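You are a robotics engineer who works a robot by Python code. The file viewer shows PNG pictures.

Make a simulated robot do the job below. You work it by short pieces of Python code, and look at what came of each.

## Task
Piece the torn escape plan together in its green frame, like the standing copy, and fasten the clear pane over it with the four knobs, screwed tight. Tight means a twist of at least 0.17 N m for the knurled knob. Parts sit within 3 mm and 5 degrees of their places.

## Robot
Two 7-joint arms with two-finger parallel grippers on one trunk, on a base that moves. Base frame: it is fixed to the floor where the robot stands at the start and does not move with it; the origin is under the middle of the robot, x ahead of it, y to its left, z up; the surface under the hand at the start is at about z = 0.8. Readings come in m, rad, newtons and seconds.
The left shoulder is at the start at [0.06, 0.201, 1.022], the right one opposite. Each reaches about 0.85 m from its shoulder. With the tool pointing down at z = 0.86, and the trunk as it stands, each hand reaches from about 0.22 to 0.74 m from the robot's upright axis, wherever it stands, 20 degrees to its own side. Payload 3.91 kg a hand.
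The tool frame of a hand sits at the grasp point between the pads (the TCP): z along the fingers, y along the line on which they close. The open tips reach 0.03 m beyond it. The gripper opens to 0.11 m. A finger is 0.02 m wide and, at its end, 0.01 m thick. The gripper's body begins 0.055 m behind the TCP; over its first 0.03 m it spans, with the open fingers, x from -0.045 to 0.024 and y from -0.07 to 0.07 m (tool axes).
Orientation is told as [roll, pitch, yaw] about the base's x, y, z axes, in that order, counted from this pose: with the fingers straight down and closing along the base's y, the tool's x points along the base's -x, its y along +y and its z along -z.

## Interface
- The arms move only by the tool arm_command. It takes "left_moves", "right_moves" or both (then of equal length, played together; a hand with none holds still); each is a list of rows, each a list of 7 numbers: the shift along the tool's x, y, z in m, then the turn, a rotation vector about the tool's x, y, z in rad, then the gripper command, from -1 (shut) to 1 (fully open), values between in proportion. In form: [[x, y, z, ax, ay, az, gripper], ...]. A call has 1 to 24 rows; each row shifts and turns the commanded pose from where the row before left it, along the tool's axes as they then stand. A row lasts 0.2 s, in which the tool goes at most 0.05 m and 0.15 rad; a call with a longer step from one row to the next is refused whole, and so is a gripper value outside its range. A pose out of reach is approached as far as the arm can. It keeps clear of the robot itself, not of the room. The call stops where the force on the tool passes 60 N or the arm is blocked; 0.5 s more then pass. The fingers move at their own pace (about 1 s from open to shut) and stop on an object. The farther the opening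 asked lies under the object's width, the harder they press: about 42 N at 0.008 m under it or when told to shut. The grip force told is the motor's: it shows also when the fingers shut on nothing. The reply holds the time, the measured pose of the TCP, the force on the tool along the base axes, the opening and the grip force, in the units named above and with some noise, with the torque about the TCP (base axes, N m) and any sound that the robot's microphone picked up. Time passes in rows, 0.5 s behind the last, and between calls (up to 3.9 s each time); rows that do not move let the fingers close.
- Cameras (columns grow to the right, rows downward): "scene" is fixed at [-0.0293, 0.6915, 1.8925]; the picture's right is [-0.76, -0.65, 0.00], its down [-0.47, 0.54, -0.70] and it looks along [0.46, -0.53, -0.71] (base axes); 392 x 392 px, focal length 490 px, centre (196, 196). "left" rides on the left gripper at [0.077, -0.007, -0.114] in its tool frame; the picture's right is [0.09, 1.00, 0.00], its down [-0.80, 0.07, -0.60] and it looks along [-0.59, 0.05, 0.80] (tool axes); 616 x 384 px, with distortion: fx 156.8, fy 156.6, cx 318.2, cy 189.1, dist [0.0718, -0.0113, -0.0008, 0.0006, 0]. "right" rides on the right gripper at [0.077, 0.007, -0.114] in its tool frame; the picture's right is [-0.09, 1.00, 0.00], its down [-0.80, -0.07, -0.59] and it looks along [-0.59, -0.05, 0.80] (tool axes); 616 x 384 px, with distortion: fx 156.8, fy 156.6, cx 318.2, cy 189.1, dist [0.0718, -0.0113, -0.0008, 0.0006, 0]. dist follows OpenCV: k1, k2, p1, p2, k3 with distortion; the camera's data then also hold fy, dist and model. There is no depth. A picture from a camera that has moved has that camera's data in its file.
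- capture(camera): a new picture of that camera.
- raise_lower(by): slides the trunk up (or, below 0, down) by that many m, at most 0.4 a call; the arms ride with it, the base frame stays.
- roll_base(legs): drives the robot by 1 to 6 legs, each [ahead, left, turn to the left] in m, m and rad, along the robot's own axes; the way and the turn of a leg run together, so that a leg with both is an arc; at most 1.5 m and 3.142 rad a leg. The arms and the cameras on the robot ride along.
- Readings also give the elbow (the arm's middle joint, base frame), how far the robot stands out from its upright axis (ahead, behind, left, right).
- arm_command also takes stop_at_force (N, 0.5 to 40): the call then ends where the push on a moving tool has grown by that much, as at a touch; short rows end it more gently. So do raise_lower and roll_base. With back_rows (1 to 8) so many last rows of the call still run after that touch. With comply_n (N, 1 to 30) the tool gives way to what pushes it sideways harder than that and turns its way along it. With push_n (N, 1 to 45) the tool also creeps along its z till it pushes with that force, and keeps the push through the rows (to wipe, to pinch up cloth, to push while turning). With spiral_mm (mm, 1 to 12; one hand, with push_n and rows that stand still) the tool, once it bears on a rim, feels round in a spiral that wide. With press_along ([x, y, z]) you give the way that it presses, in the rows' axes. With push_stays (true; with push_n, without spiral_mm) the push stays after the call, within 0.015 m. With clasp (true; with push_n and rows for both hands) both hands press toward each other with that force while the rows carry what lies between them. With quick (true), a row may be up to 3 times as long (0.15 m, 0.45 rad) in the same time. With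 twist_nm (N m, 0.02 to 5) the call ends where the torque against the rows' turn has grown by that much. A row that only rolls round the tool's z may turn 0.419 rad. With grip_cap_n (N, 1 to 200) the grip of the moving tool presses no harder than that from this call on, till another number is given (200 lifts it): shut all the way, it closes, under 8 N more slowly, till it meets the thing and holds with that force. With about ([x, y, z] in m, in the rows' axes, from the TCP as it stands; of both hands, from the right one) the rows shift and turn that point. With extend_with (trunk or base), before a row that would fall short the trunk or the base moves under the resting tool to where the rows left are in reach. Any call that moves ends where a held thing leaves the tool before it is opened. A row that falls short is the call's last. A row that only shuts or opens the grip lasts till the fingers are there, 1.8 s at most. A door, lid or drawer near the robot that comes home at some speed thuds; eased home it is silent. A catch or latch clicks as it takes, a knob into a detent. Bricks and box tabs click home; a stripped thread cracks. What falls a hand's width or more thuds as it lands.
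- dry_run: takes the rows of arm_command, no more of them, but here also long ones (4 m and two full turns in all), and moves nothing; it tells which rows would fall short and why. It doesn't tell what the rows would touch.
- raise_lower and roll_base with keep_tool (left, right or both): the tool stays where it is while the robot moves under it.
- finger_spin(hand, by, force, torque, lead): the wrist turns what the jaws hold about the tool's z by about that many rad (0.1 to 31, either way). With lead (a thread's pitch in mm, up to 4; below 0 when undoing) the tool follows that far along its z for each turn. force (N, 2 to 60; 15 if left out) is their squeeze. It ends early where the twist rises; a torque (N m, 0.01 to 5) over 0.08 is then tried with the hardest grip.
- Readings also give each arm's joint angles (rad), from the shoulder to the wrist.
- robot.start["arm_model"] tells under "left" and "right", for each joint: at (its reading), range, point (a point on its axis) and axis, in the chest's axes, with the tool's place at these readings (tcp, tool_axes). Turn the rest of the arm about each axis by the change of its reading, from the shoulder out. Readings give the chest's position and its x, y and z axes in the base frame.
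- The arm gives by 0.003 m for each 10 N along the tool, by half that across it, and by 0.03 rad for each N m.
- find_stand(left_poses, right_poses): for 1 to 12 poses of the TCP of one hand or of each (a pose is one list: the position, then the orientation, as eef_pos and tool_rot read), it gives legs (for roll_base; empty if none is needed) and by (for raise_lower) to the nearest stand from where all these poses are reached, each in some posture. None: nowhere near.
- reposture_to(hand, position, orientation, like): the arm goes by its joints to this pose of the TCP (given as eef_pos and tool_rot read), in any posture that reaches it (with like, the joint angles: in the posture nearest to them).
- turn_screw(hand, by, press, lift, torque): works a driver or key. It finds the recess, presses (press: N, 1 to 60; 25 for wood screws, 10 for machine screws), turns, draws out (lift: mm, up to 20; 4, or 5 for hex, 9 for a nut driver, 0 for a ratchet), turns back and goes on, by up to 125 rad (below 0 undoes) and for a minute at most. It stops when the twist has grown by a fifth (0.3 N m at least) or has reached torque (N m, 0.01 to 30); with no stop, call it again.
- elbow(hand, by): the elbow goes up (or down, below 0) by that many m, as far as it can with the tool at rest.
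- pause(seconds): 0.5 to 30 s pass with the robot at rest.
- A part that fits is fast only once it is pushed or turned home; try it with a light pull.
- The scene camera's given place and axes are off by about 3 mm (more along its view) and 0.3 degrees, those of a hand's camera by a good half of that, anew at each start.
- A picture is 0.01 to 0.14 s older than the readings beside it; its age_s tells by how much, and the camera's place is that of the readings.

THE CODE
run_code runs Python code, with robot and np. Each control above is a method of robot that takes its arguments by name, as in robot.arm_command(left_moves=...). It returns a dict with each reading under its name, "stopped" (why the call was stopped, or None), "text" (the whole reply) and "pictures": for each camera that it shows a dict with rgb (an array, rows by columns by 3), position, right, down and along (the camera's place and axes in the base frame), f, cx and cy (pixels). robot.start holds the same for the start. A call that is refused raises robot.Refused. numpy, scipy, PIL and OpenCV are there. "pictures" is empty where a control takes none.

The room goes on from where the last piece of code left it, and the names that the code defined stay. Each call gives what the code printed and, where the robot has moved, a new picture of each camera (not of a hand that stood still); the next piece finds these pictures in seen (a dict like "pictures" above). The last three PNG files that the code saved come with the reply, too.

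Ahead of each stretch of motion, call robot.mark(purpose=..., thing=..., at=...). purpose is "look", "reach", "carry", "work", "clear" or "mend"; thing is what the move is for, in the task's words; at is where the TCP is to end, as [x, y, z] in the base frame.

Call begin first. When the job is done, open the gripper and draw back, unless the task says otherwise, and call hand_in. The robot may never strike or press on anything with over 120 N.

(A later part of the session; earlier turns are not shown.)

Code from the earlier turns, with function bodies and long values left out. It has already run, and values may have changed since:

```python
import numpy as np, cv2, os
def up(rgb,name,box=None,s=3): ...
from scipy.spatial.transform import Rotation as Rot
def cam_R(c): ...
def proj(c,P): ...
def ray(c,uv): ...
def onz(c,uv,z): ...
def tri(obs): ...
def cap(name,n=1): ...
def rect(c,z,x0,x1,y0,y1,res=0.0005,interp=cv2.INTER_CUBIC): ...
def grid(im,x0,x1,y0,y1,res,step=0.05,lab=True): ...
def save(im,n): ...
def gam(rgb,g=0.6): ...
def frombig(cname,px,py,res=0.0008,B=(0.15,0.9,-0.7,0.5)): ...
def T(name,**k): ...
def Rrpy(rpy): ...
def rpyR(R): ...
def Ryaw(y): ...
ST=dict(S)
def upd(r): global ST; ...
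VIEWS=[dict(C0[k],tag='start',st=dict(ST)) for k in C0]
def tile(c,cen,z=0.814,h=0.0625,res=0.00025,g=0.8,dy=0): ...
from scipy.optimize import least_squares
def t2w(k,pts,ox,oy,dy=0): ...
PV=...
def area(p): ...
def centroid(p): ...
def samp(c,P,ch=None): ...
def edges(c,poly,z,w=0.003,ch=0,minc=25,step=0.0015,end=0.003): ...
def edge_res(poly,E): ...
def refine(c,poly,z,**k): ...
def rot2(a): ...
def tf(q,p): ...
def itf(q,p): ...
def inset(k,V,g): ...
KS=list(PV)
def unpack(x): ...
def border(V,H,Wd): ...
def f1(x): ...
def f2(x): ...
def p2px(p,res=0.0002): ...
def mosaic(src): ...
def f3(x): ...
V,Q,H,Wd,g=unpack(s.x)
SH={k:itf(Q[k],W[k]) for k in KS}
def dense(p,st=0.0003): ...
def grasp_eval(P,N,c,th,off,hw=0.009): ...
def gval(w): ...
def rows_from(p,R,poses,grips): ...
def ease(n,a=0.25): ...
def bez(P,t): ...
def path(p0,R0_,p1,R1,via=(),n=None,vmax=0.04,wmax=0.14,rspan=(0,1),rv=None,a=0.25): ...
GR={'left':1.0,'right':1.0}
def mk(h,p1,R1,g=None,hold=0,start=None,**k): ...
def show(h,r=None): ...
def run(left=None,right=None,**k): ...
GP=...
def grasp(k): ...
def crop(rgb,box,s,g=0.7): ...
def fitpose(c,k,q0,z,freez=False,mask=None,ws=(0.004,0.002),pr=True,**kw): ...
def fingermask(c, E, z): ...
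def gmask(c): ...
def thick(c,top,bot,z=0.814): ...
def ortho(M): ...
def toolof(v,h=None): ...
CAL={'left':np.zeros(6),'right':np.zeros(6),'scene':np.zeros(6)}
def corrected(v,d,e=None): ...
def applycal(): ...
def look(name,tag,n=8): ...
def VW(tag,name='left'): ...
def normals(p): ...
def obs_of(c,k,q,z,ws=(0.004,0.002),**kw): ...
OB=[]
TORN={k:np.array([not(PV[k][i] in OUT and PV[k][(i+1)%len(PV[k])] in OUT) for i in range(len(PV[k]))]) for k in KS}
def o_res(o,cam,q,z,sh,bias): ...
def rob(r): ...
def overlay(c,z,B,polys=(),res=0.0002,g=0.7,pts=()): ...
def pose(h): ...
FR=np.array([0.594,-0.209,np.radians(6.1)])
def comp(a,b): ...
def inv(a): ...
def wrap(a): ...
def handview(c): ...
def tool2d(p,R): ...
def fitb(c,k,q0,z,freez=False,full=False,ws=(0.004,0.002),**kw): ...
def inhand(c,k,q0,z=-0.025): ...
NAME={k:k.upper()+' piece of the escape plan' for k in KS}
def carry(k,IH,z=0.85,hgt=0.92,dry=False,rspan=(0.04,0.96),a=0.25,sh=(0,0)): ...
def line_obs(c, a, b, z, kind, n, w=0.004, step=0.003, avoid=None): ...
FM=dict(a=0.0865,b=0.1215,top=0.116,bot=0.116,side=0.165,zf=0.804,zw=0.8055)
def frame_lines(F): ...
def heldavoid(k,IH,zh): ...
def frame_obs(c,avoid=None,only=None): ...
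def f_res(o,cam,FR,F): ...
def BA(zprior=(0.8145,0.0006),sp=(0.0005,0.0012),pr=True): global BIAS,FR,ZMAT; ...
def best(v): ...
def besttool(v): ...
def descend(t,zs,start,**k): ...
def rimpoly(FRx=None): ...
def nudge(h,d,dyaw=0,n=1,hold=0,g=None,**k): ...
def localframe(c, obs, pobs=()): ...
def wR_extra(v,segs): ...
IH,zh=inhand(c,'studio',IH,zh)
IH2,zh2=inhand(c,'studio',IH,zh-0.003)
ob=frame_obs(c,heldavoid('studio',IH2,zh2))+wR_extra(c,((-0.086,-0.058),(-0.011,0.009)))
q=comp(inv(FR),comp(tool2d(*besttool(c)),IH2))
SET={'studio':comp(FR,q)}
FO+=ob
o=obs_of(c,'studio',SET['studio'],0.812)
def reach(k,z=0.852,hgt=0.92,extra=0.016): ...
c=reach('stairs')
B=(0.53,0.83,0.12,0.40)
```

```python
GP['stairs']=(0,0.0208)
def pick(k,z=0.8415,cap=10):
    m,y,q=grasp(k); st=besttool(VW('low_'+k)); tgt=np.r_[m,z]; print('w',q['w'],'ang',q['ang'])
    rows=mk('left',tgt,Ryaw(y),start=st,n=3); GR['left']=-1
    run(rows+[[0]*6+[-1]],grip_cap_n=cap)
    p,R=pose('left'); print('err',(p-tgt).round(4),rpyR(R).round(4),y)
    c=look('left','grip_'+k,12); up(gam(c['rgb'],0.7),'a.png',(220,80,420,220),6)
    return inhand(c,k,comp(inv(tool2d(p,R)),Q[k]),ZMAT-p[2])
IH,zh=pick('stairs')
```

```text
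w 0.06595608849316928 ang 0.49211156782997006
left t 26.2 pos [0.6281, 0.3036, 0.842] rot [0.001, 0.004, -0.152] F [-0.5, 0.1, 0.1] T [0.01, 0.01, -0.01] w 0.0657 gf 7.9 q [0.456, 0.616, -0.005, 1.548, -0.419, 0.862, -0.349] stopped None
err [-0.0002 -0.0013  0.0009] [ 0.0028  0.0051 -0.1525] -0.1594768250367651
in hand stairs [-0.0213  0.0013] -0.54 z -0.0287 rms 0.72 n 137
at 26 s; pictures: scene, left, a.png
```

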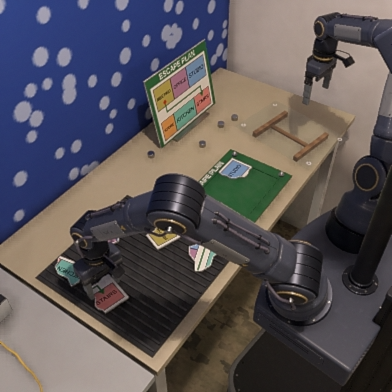

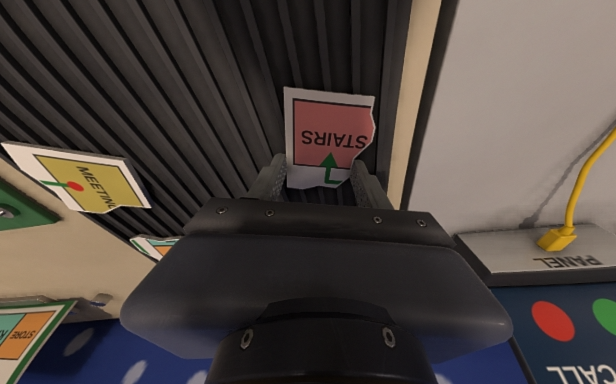

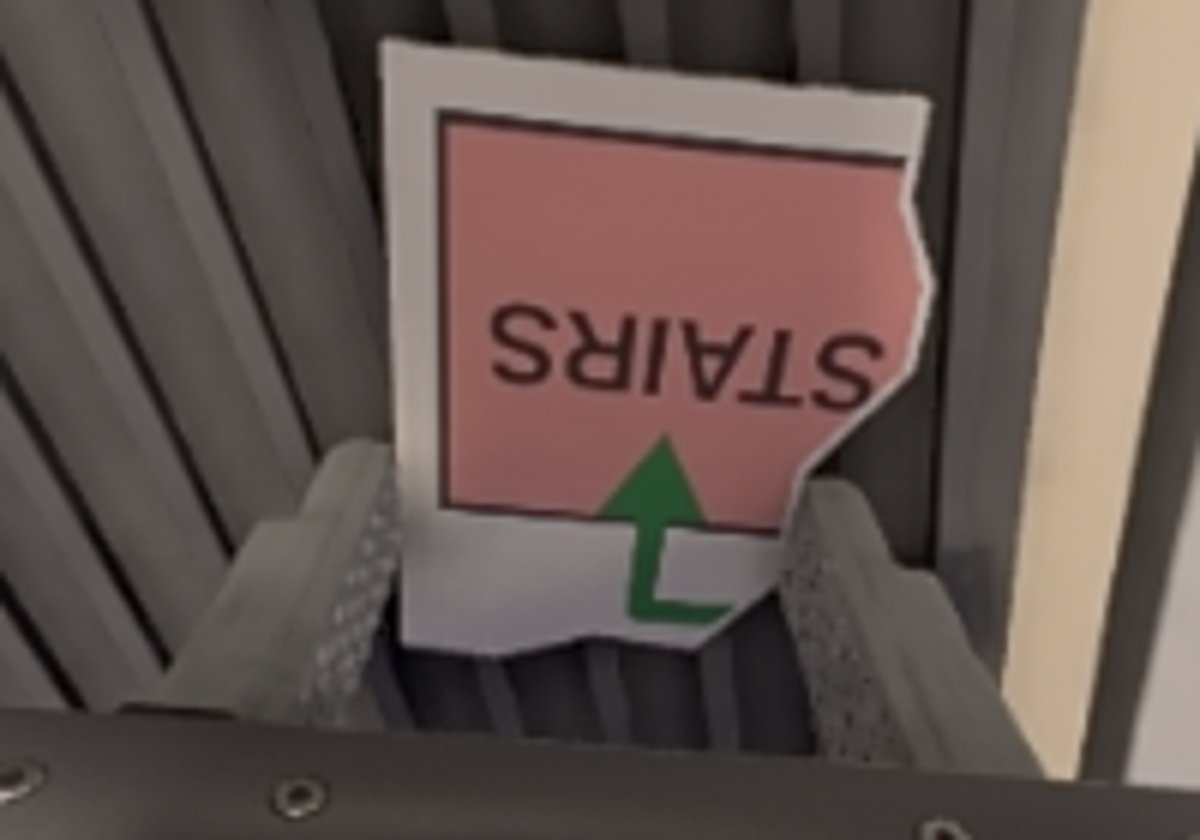

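```python
def gaps(PZ,ks=None):
    # PZ: poses in the frame's axes -> list of (piece, other, edge, gap at both ends)
    P={k:tf(PZ[k],SH[k]) for k in PZ}; out=[]
    for k in P:
        N=normals(P[k]); nm=PV[k]
        for i in range(len(nm)):
            j=(i+1)%len(nm); pts=np.array([P[k][i]*.85+P[k][j]*.15,P[k][i]*.15+P[k][j]*.85])
            if not TORN[k][i]:
                n=np.round(N[i]); out.append((k,'wall',nm[i]+'-'+nm[j],abs(n)@[FM['a'],FM['b']]-P[k][[i,j]]@n)); continue
            for m in P:
                if m>k and nm[i] in PV[m] and nm[j] in PV[m]:
                    a,b=P[m][PV[m].index(nm[i])],P[m][PV[m].index(nm[j])]; d=(b-a)/np.linalg.norm(b-a); n=np.array([d[1],-d[0]]); n*=np.sign(n@N[i])
                    out.append((k,m,nm[i]+'-'+nm[j],(a-pts)@n))
    return [o for o in out if ks is None or o[0] in ks or o[1] in ks]
def layout(gw=0.0007,ww=2.5,pr=None):
    for o in OB:
        if o['grp'].startswith('set_') and o['grp']==SETG.get(o['k'],'set_'+o['k']): SET[o['k']]=o['q']
    free=[k for k in KS if k not in SET]; fix={k:comp(inv(FR),SET[k]) for k in SET}
    def PZ(x): return {**fix,**{k:x[3*i:3*i+3] for i,k in enumerate(free)}}
    def f(x): return 1000*np.concatenate([(g-gw)*ww if m=='wall' else g-x[-1] for k,m,e,g in gaps(PZ(x))])
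    s=least_squares(f,np.r_[np.zeros(3*len(free)),0.001],x_scale=0.001); Z=PZ(s.x); print('mean gap %.2f'%(s.x[-1]*1000))
    if pr: pgaps(Z,pr)
    return Z
def pgaps(Z,ks): print('; '.join('%s/%s %s %.1f %.1f'%(k[:4],m[:4],e,*(g*1000)) for k,m,e,g in gaps(Z,ks)))
SETG={}
Z=layout(pr=KS); print({k:(v*1000).round(1) for k,v in Z.items()})
def carry(k,IH,z=0.851,hgt=0.92,rspan=(0.04,0.96),a=0.3):
    t=comp(comp(FR,Z[k]),inv(IH)); p,R=pose('left'); tgt=np.r_[t[:2],z]; dy=wrap(t[2]-rpyR(R)[2])
    rows=mk('left',tgt,Ryaw(t[2]),via=[[p[0],p[1],hgt],[p[0],p[1],hgt],[t[0],t[1],hgt],[t[0],t[1],hgt]],rspan=rspan,wmax=0.148,a=a,hold=1,vmax=0.045)
    if len(rows)==25: rows=rows[:24]
    txt=robot.dry_run(left_moves=rows[:24])['text']; print(tgt,np.degrees(t[2]),np.degrees(dy),len(rows),txt)
    if not txt.startswith('every row'): return
    robot.mark(purpose='carry',thing=NAME[k],at=[float(t[0]),float(t[1]),0.844]); run(rows)
    p,R=pose('left'); print('err',(p-tgt).round(4),rpyR(R).round(4),t[2])
def tiltfit(c,k,IH,zh):
    v=handview(c); o=obs_of(v,k,IH,zh,ws=(0.002,)); cen=np.r_[tf(IH,centroid(SH[k])),zh]
    def f(x):
        M=Rot.from_rotvec([x[4],x[5],0]).as_matrix().T
        w=dict(v,position=cen+M@(v['position']-cen),right=M@v['right'],down=M@v['down'],along=M@v['along'])
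        return rob(1.5*o_res(o,w,x[:3],x[3],SH[k],BIAS))
    s=least_squares(f,np.r_[IH,zh,0,0],x_scale=0.001); print('tilt deg',np.degrees(s.x[4:]).round(2),'z %.4f'%s.x[3])
def survey(k,tag,IH,zh,extra=None,keep=True):
    c=look('left',tag+'_'+k,12); IH,zh=inhand(c,k,IH,zh); av=heldavoid(k,IH,zh); tiltfit(c,k,IH,zh)
    ob=frame_obs(c,av)+(extra(c) if extra else []); po=[]
    for j in SET:
        if j==k: continue
        try: o=obs_of(c,j,SET[j],FM['zf']+0.005,ws=(0.002,))
        except Exception: continue
        P=onz(c,o['uv'],FM['zf']+0.005); nm=PV[j]
        freeedge=np.array([not any(m!=j and m in SET and nm[i] in PV[m] and nm[(i+1)%len(nm)] in PV[m] for m in KS) and TORN[j][i] for i in range(len(nm))])
        ok=np.array([cv2.pointPolygonTest(c['_hp'],tuple(map(float,u)),True)<-8 for u in o['uv']])&freeedge[o['i']]
        if ok.sum()<10: continue
        for f_ in('i','d','ppm','side','uv'): o[f_]=o[f_][ok]
        o['grp']=SETG.get(j,'set_'+j); o['q']=SET[j]; po.append(o)
    localframe(c,ob,po); print('set pieces seen',[(o['k'],len(o['i'])) for o in po])
    if keep: FO.extend(ob); OB.extend(po)
    p,R=besttool(c); q=comp(inv(FR),comp(tool2d(p,R),IH)); ce=centroid(SH[k])
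    print('tool',p.round(4),'off target mm',((tf(q,ce)-tf(Z[k],ce))*1000).round(2),'deg %.2f'%np.degrees(wrap(q[2]-Z[k][2])))
    pgaps({**{j:comp(inv(FR),SET[j]) for j in SET},k:q},[k])
    m=tf(comp(FR,q),ce); B=(m[0]-0.1,m[0]+0.1,m[1]-0.13,m[1]+0.13)
    save(overlay(best(c),FM['zf']+0.005,B,[(rimpoly(),(255,255,0)),(tf(comp(FR,q),SH[k]),(255,0,0))]+[(tf(SET[j],SH[j]),(0,0,255)) for j in SET if j!=k],0.0002,0.65),'a.png')
    return c,IH,zh,q
tiltfit(VW('grip_stairs'),'stairs',IH,zh)
carry('stairs',IH)
c,IH,zh,q=survey('stairs','hover',IH,zh)
```

```text
mean gap 1.38
stud/wall T2-TR 0.5 0.7; stud/wall TR-R -0.2 -0.2; stai/stud D-r2 1.0 1.0; stai/stud r2-r1 0.6 0.7; stai/stud r1-R 1.0 1.0; stai/wall R-BR 0.6 0.7; stai/wall BR-B2 0.4 0.4; cent/stud C-cd1 1.6 1.8; cent/stud cd1-cd2 1.3 1.4; cent/stud cd2-D 1.8 1.6; cent/stai D-de1 1.5 1.1; cent/stai de1-de2 1.5 1.2; cent/stai de2-E 1.1 0.9; cent/kitc E-ef1 1.2 1.4; cent/kitc ef1-ef2 0.8 0.7; cent/kitc ef2-F 0.9 1.5; cent/stor F-A 2.1 1.9; cent/offi A-ac1 1.1 0.9; cent/offi ac1-ac2 1.2 1.4; cent/offi ac2-C 0.8 0.5; meet/offi T1-ta1 2.5 1.9; meet/offi ta1-ta2 1.4 1.4; meet/offi ta2-A 1.8 2.2; meet/stor A-l2 1.2 1.3; meet/stor l2-l1 0.7 1.4; meet/stor l1-L 1.3 0.9; meet/wall L-TL 0.9 0.9; meet/wall TL-T1 0.5 0.7; stor/wall BL-L 1.1 0.5; stor/wall B1-BL 0.2 1.0; offi/wall T1-T2 0.4 0.6; offi/stud T2-tc1 2.7 1.6; offi/stud tc1-tc2 2.2 2.4; offi/stud tc2-C 1.1 2.0; kitc/wall B2-B1 0.7 0.5; kitc/stor B1-bf1 1.4 1.6; kitc/stor bf1-bf2 1.6 1.1; kitc/stor bf2-F 1.1 1.7; kitc/stai E-be2 0.9 0.8; kitc/stai be2-be1 1.6 1.9; kitc/stai be1-B2 1.1 2.5
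{'studio': array([-0.4, -1.2,  1. ]), 'stairs': array([ 0.6, -0.9, -7.6]), 'centre': array([ 0.2,  0.9, -1.6]), 'meeting': array([-0.3,  0.4, -1.3]), 'store': array([ -1.2,   0.3, -10.9]), 'office': array([ 0.5,  0. , -0.4]), 'kitchen': array([-0.6,  1.7,  8.5])}
tilt deg [-0.2  -0.17] z -0.0287
[ 0.58354604 -0.29336894  0.851     ] 6.306994905185696 15.042516292714875 21 every row is in reach
left t 31.2 pos [0.5826, -0.2928, 0.8504] rot [0.002, -0.003, 0.112] F [-0.3, 0.0, -0.2] T [0.0, 0.01, 0.01] w 0.0657 gf 6.8 q [-0.719, 1.15, 0.112, 1.285, -0.421, 1.005, 1.175] stopped None
err [-0.0014 -0.0005 -0.001 ] [ 0.0016 -0.004   0.1117] 0.11007782700199797
in hand stairs [-0.0211  0.0013] -0.54 z -0.0289 rms 0.82 n 126
tilt deg [-0.07 -0.02] z -0.0289
view err [ 1.92  0.92  1.29 -0.17  0.41  2.  ] [('wL', 28, -0.07), ('oB', 87, 0.01), ('oL', 60, 0.08), ('oR', 32, 0.02)]
set pieces seen []
tool [ 0.5828 -0.2926  0.8491] off target mm [-0.34  0.89] deg -0.01
stai/stud D-r2 1.4 1.4; stai/stud r2-r1 0.6 0.7; stai/stud r1-R 1.5 1.5; stai/wall R-BR 1.5 1.6; stai/wall BR-B2 0.0 0.1
at 31 s; pictures: scene, left, a.png
```

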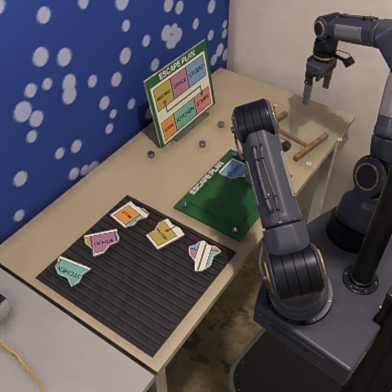

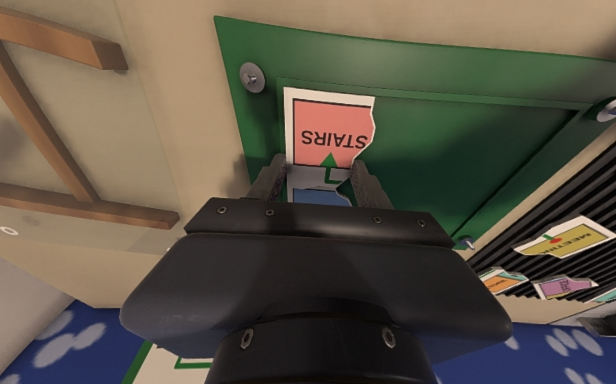

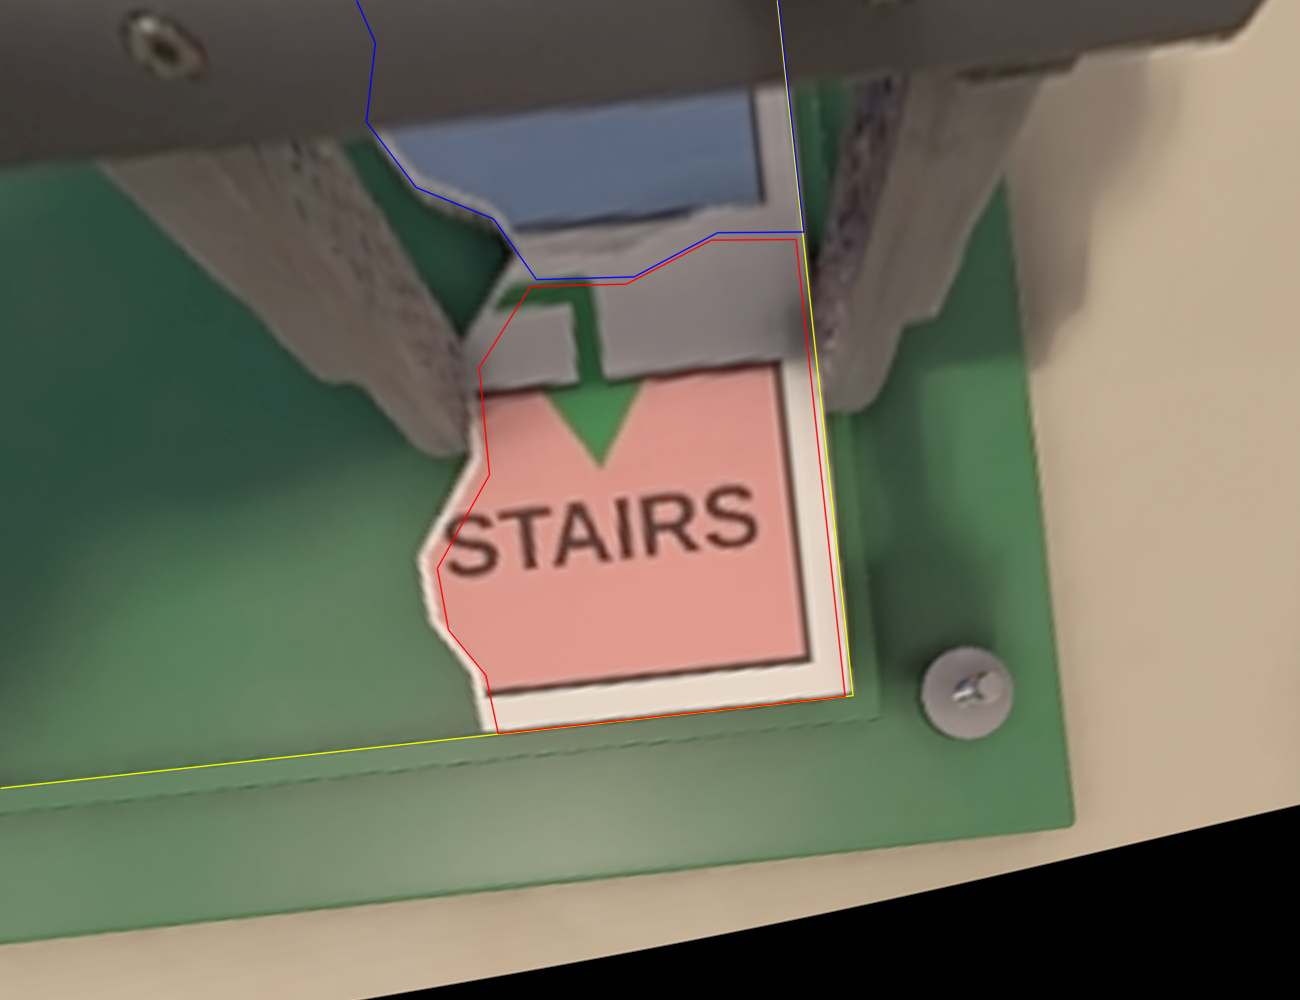

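```python
BA(zprior=(0.8135,0.0008))
for o in FO:
    r_,_=f_res(o,best(o['v']),FR,FM); print(o['v']['tag'],o['nm'],len(r_),(np.median(r_)*1000).round(2),end='; ')
def prof(v,side,rng,z,span=(-0.008,0.012)):
    v=best(v); ts=np.arange(*span,0.0001); ss=np.arange(*rng,0.0003); T,S_=np.meshgrid(ts,ss)
    P={'T':(FM['a']+T,S_),'B':(-FM['a']-T,S_),'L':(S_,FM['b']+T),'R':(S_,-FM['b']-T)}[side]
    w=tf(FR,np.stack(P,-1)); return ts,np.nanmean(samp(v,np.dstack([w,T*0+z]),1),0)
def plots(items,name):
    im=np.full((260*((len(items)+1)//2),1400,3),255,np.uint8)
    for n,(lab,(t,v)) in enumerate(items):
        ox,oy=(n%2)*700+20,(n//2)*260+20; X=lambda a:ox+(a-t[0])/(t[-1]-t[0])*650
        for m in range(int(np.ceil(t[0]*1000)),int(t[-1]*1000)+1):
            cv2.line(im,(int(X(m/1000)),oy),(int(X(m/1000)),oy+210),(255,150,150) if m==0 else (220,220,220),1); cv2.putText(im,str(m),(int(X(m/1000))-5,oy+225),0,0.4,(0,0,0),1)
        cv2.polylines(im,[np.c_[X(t),oy+205-(v-v.min())/np.ptp(v)*200].astype(np.int32)],False,(0,0,200),1,cv2.LINE_AA); cv2.putText(im,lab+' %.0f-%.0f'%(v.min(),v.max()),(ox,oy-5),0,0.5,(0,0,0),1)
    save(im,name)
z=0.8112
plots([('hover_studio T',prof(VW('hover_studio'),'T',(-0.025,0.03),z)),('hover_studio B',prof(VW('hover_studio'),'B',(-0.1,0.0),z)),
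('hover_studio R',prof(VW('hover_studio'),'R',(-0.08,-0.06),z)),('base1 R',prof(VW('base1'),'R',(-0.07,0.03),z)),
('hover_stairs B free',prof(c,'B',(-0.04,0.06),z)),('hover_stairs B piece',prof(c,'B',(-0.115,-0.06),z,(0.001,0.012))),
('hover_stairs R',prof(c,'R',(-0.08,-0.035),z,(0.001,0.012))),('hover_stairs L',prof(c,'L',(-0.07,0.03),z)),
('base1 L',prof(VW('base1'),'L',(-0.07,0.06),z)),('rel_studio T piece',prof(VW('rel_studio'),'T',(-0.07,-0.045),z))],'a.png')
```

```text
cal [-0.85  0.3   0.34 -0.29 -0.16 -1.93] +- [0.16 0.27 0.33 0.61 0.67 0.7 ] z 0.8125 +- 0.0004 bias [0.42 0.22 0.09] cost 554.5 4723
FR [ 0.5938 -0.2059] 6.18 [0.23 0.28 0.83] {'a': (0.0847, 0.1), 'b': (0.1204, 0.3), 'top': (0.1175, 0.1), 'bot': (0.1166, 0.1), 'side': (0.1647, 0.2), 'zf': (0.8068, 0.5), 'zw': (0.8097, 0.5), 'zt': (0.8018, 0.7)}
start [ 1.29  0.45 -0.87 -1.35  1.34 -0.09]
base1 [ 0.45  0.49 -0.28 -0.66 -0.52  0.9 ]
pre_studio [-0.82 -1.26 -0.08  0.93  2.42  0.54]
low_studio [ 0.13 -0.58 -0.49  0.   -0.86 -0.5 ]
grip_studio [-0.12  0.02 -0.67  0.82 -0.34  0.7 ]
rel_studio [-0.21  0.49  1.02 -0.78  0.14 -0.28]
low_stairs [ 0.15 -0.34 -0.07  0.06 -0.94 -1.41]
hover_studio [-0.24 -0.38  0.01  0.67 -0.4  -0.54]
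touch_studio [-0.29  0.06 -0.04  0.56  0.14 -0.35]
down_studio [-0.16 -0.01 -0.09  0.46 -0.09 -0.78]
hover_stairs [ 1.02  0.44  0.74 -0.03  0.52  1.53]
start oT 6 -0.64; start oB 54 0.13; start oL 35 -0.05; start oR 72 0.05; base1 wT 25 0.89; base1 wB 33 -0.19; base1 wR 54 0.06; base1 oT 11 -0.57; base1 oB 106 0.15; base1 oL 74 0.06; base1 oR 72 -0.13; hover_studio wT 22 0.04; hover_studio wB 45 0.1; hover_studio wR 4 0.02; hover_studio oB 52 -0.08; touch_studio wT 21 0.02; touch_studio wB 44 0.04; touch_studio wR 4 -0.11; touch_studio oT 22 0.02; touch_studio oB 53 -0.03; touch_studio wR 15 0.05; hover_studio wR 15 -0.02; down_studio wT 21 -0.13; down_studio wB 44 0.01; down_studio oT 31 0.06; down_studio oB 52 -0.0; down_studio wR 16 0.03; rel_studio wT 21 -0.07; rel_studio wB 45 -0.02; rel_studio wR 4 -0.17; rel_studio oT 35 -0.02; rel_studio oB 53 0.02; rel_studio wR 12 0.05; hover_stairs wL 28 0.03; hover_stairs oB 87 0.01; hover_stairs oL 60 -0.01; hover_stairs oR 32 0.02;
at 31 s; pictures: a.png
```

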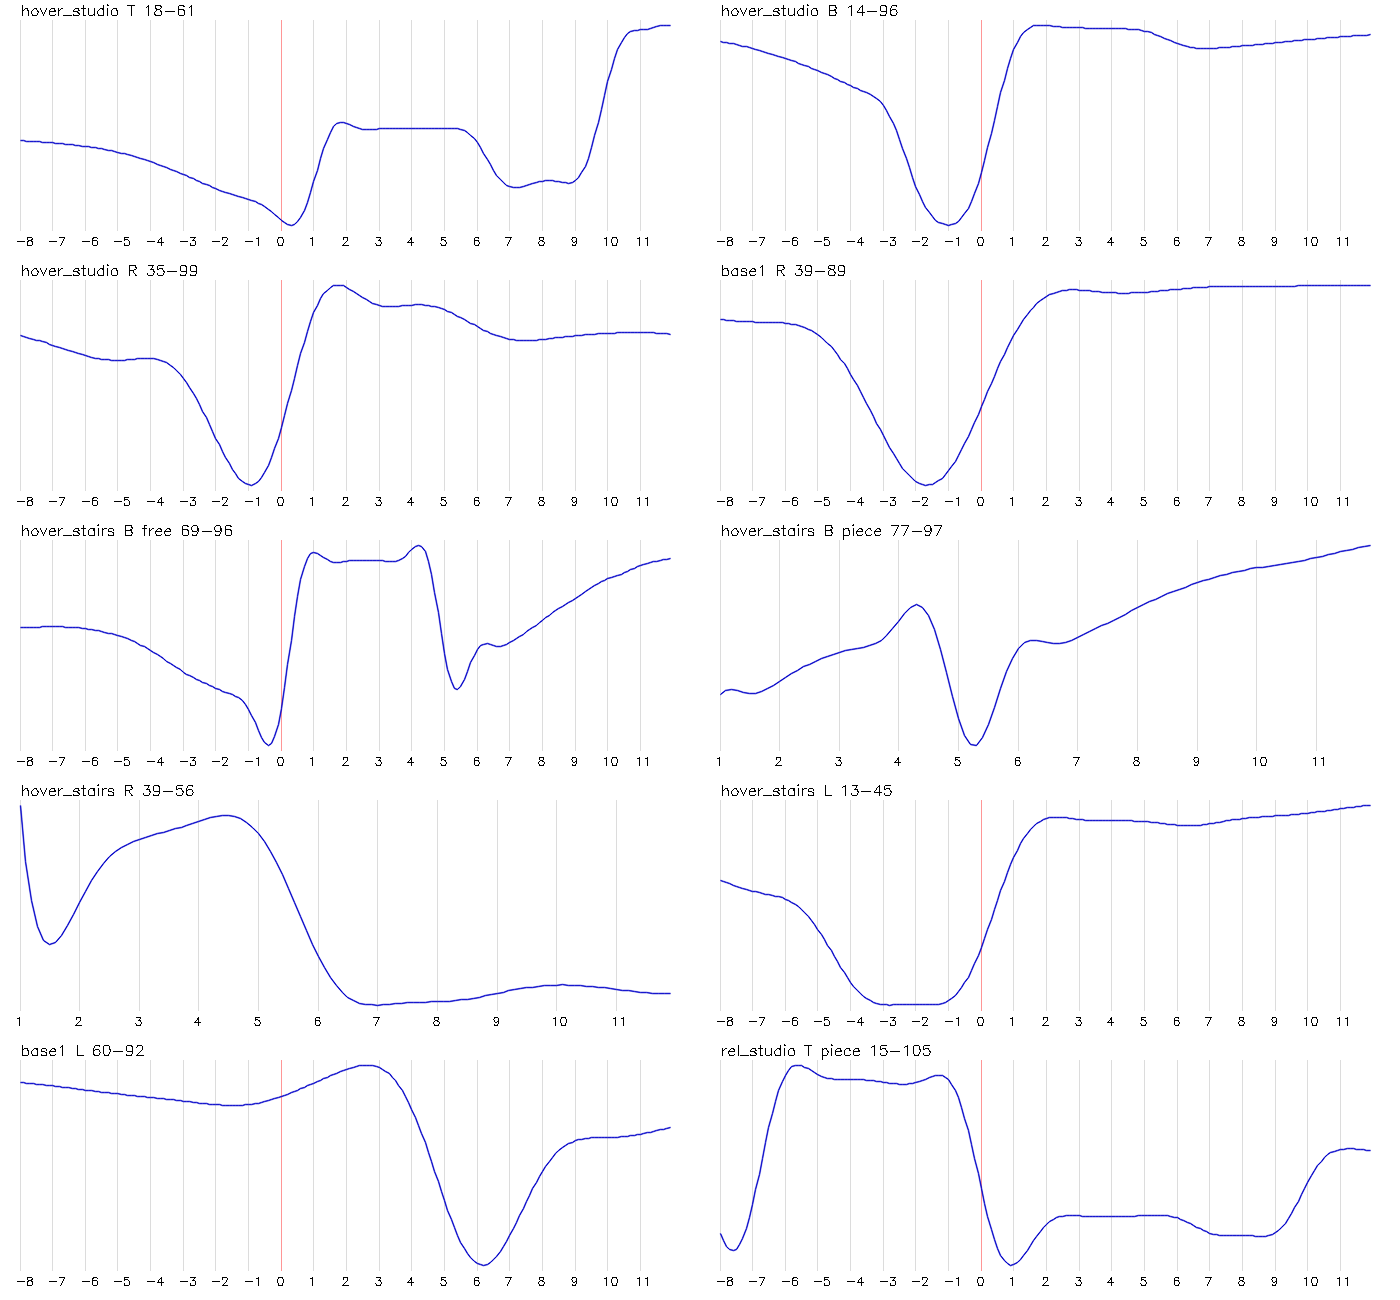

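```python
WOFF={(1,0):0.001,(-1,0):0.0002,(0,-1):0.0004,(0,1):0.0004}
_gaps=gaps
def gaps(PZ,ks=None):
    out=[]
    for k,m,e,g in _gaps(PZ,ks):
        if m=='wall':
            n=np.round(normals(SH[k])[PV[k].index(e.split('-')[0])]).astype(int); g=g+WOFF[(int(n[0]),int(n[1]))]
        out.append((k,m,e,g))
    return out
def rimpoly():
    a,b=FM['a'],FM['b']; t,bo,r_,l=a+WOFF[1,0],-a-WOFF[-1,0],-b-WOFF[0,-1],b+WOFF[0,1]; return tf(FR,np.array([(t,l),(t,r_),(bo,r_),(bo,l)]))
Z=layout(pr=['stairs'])
c=VW('hover_stairs'); IH,zh=inhand(c,'stairs',IH,zh)
def lower(k,c,IH,zs,sf=4):
    p,R=besttool(c); q=comp(inv(FR),comp(tool2d(p,R),IH)); ce=centroid(SH[k])
    print('before: off mm',((tf(q,ce)-tf(Z[k],ce))*1000).round(2),'deg %.2f'%np.degrees(wrap(q[2]-Z[k][2])),p.round(4))
    t=comp(comp(FR,Z[k]),inv(IH)); now=tool2d(p,R); Rn=Rot.from_rotvec([0,0,wrap(t[2]-now[2])]).as_matrix()@R
    p=np.r_[p[:2],pose('left')[0][2]]
    ps=[(np.r_[p[:2]+t[:2]-now[:2],z],Rn) for z in zs]
    run(rows_from(p,R,ps,[GR['left']]*len(ps)),**({'stop_at_force':sf} if sf else {})); print('mean force',ST.get('left_mean force'))
ST.pop('left_mean force',None)
lower('stairs',c,IH,[0.848,0.846,0.8452,0.8452,0.8452])
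c,IH,zh,q=survey('stairs','down',IH,zh)
plots([('B free',prof(c,'B',(-0.04,0.06),z)),('R',prof(c,'R',(-0.08,-0.035),z,(-0.004,0.012)))],'b.png')
```

```text
mean gap 1.68
stai/stud D-r2 1.1 1.2; stai/stud r2-r1 0.9 1.0; stai/stud r1-R 1.2 1.2; stai/wall R-BR 0.7 0.8; stai/wall BR-B2 0.4 0.4; cent/stai D-de1 1.9 1.6; cent/stai de1-de2 1.9 1.7; cent/stai de2-E 1.7 1.5; kitc/stai E-be2 1.1 1.1; kitc/stai be2-be1 1.8 2.2; kitc/stai be1-B2 1.4 2.8
in hand stairs [-0.0207  0.0015] -0.58 z -0.0292 rms 0.80 n 126
before: off mm [-0.21  1.01] deg 0.01 [ 0.5823 -0.2936  0.8493]
left t 32.4 pos [0.5834, -0.2935, 0.8454] rot [0.002, -0.003, 0.112] F [0.3, -0.5, -1.4] T [0.01, 0.01, 0.0] w 0.0657 gf 7.1 q [-0.716, 1.157, 0.108, 1.283, -0.422, 0.998, 1.173] stopped None
mean force [0.18, 0.28, -0.18]
in hand stairs [-0.0208  0.0014] -0.57 z -0.0290 rms 0.79 n 118
tilt deg [-1.43 -0.16] z -0.0286
view err [-0.6   0.41 -0.79  0.65 -0.85  0.85] [('wL', 51, -0.0), ('oB', 85, 0.0), ('oL', 60, -0.01), ('oR', 35, -0.0)]
set pieces seen []
tool [ 0.5835 -0.2928  0.8454] off target mm [1.03 1.66] deg 0.04
stai/stud D-r2 0.2 0.3; stai/stud r2-r1 -0.7 -0.6; stai/stud r1-R 0.3 0.3; stai/wall R-BR 2.3 2.4; stai/wall BR-B2 1.4 1.4
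at 32 s; pictures: scene, left, a.png, b.png
```

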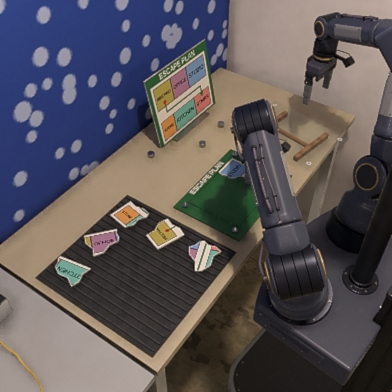

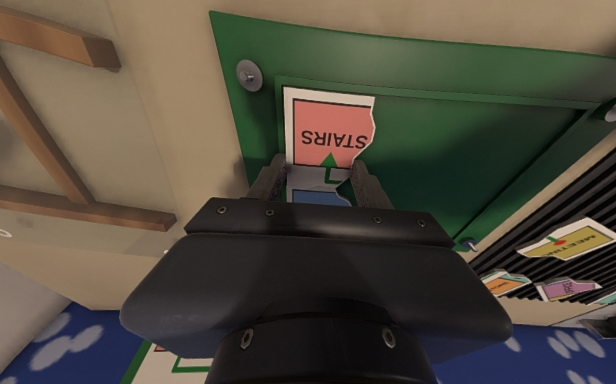

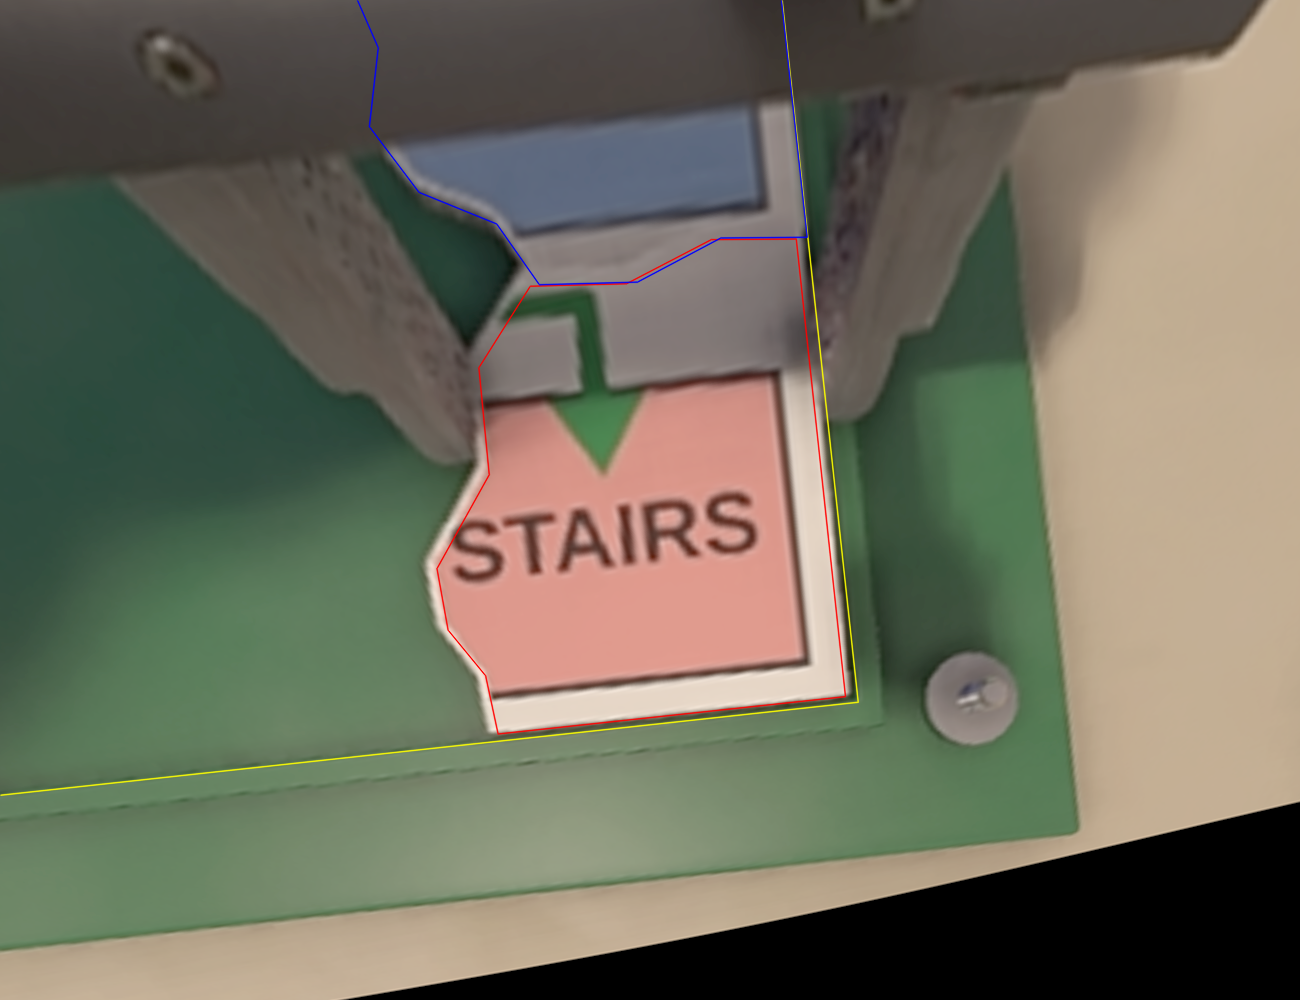

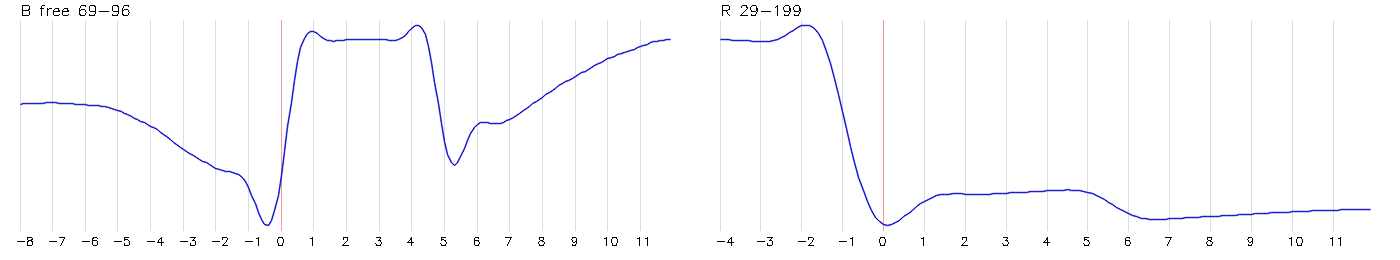

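```python
def fix(k,q,dz=0,gain=1.0,hold=2,**kw):
    ce=centroid(SH[k]); p,R=pose('left')
    a=comp(comp(FR,q),inv(IH)); b=comp(comp(FR,Z[k]),inv(IH)); d=(b-a)[:2]*gain; dy=wrap(b[2]-a[2])*gain; print('nudge',(d*1000).round(2),round(np.degrees(dy),2))
    ST.pop('left_mean force',None); nudge('left',[*d,dz],dy,hold=hold,**kw); print('mean force',ST.get('left_mean force'))
fix('stairs',q,0.0)
c,IH,zh,q=survey('stairs','down2',IH,zh)
```

```text
nudge [-0.84 -1.78] -0.04
left t 33.1 pos [0.5827, -0.2962, 0.8434] rot [0.002, -0.003, 0.112] F [0.7, -0.2, 0.4] T [-0.02, 0.0, -0.01] w 0.0657 gf 7.4 q [-0.719, 1.161, 0.108, 1.278, -0.422, 0.998, 1.175] stopped None
mean force [-0.07, 0.14, 0.03]
in hand stairs [-0.0207  0.0015] -0.57 z -0.0292 rms 0.71 n 117
tilt deg [-0.94  0.04] z -0.0289
view err [-0.45 -0.03  0.07  0.24 -2.56  0.36] [('wL', 52, -0.06), ('oB', 88, -0.0), ('oL', 61, 0.01), ('oR', 34, -0.01)]
set pieces seen []
tool [ 0.5828 -0.295   0.8446] off target mm [ 0.12 -0.37] deg 0.02
stai/stud D-r2 1.0 1.0; stai/stud r2-r1 0.9 1.0; stai/stud r1-R 1.0 1.0; stai/wall R-BR 0.3 0.4; stai/wall BR-B2 0.5 0.6
at 33 s; pictures: scene, a.png
```

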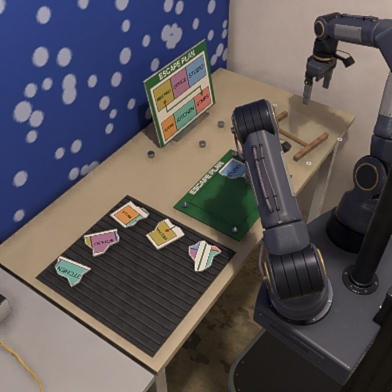

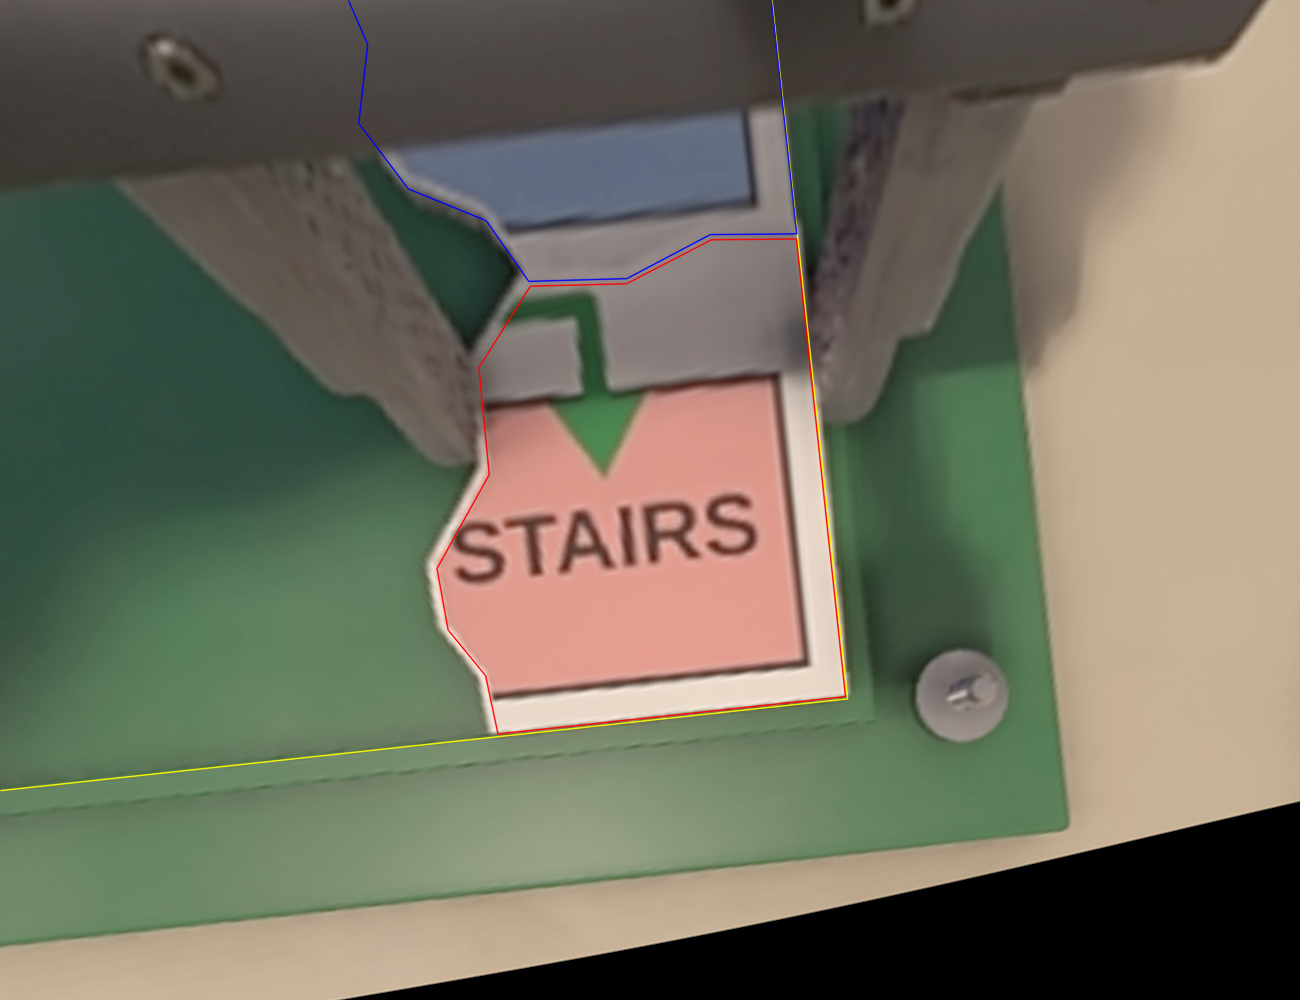

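```python
def release(k,IH,zh,extra=0.008,ex=None):
    p,R=pose('left'); robot.mark(purpose='clear',thing=NAME[k],at=[float(a) for a in p])
    GR['left']=gval(ST['left_grip_width']+extra); run([[0,0,0,0,0,0,GR['left']]])
    prev=VIEWS[-1]
    c,IH2,zh2,q=survey(k,'rel',IH,FM['zf']+0.005-p[2],extra=ex); print('top z',besttool(c)[0][2]+zh2)
    save(np.vstack([crop(prev['rgb'],(200,80,440,215),5),crop(c['rgb'],(200,80,440,215),5)]),'b.png')
    return c,q
def accept(k,c,q):
    nm=PV[k]; o=obs_of(c,k,comp(FR,q),FM['zf']+0.005,ws=(0.002,))
    freeedge=np.array([not any(m!=k and m in SET and nm[i] in PV[m] and nm[(i+1)%len(nm)] in PV[m] for m in KS) for i in range(len(nm))]); ok=freeedge[o['i']]
    for f_ in('i','d','ppm','side','uv'): o[f_]=o[f_][ok]
    SET[k]=comp(FR,q); o['q']=SET[k]; o['grp']=SETG.get(k,'set_'+k); OB.append(o)
c,q=release('stairs',IH,zh)
```

```text
left t 33.9 pos [0.5829, -0.2964, 0.8435] rot [0.003, -0.001, 0.112] F [-0.1, -0.2, 0.7] T [0.02, 0.01, 0.01] w 0.074 gf 0.1 q [-0.719, 1.162, 0.11, 1.274, -0.421, 1.002, 1.173] stopped None
in hand stairs [-0.0206  0.0017] -0.72 z -0.0325 rms 1.01 n 160
tilt deg [-0.32  0.86] z -0.0322
view err [-0.45 -0.02  0.11  0.38 -2.54  0.42] [('wL', 51, -0.03), ('oB', 88, 0.0), ('oL', 61, 0.04), ('oR', 33, -0.02)]
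set pieces seen []
tool [ 0.583  -0.2952  0.8447] off target mm [ 0.42 -0.33] deg -0.13
stai/stud D-r2 0.6 0.7; stai/stud r2-r1 0.6 0.8; stai/stud r1-R 0.8 0.8; stai/wall R-BR 0.2 0.5; stai/wall BR-B2 0.7 0.9
top z 0.8122176209633996
at 34 s; pictures: scene, left, a.png, b.png
```

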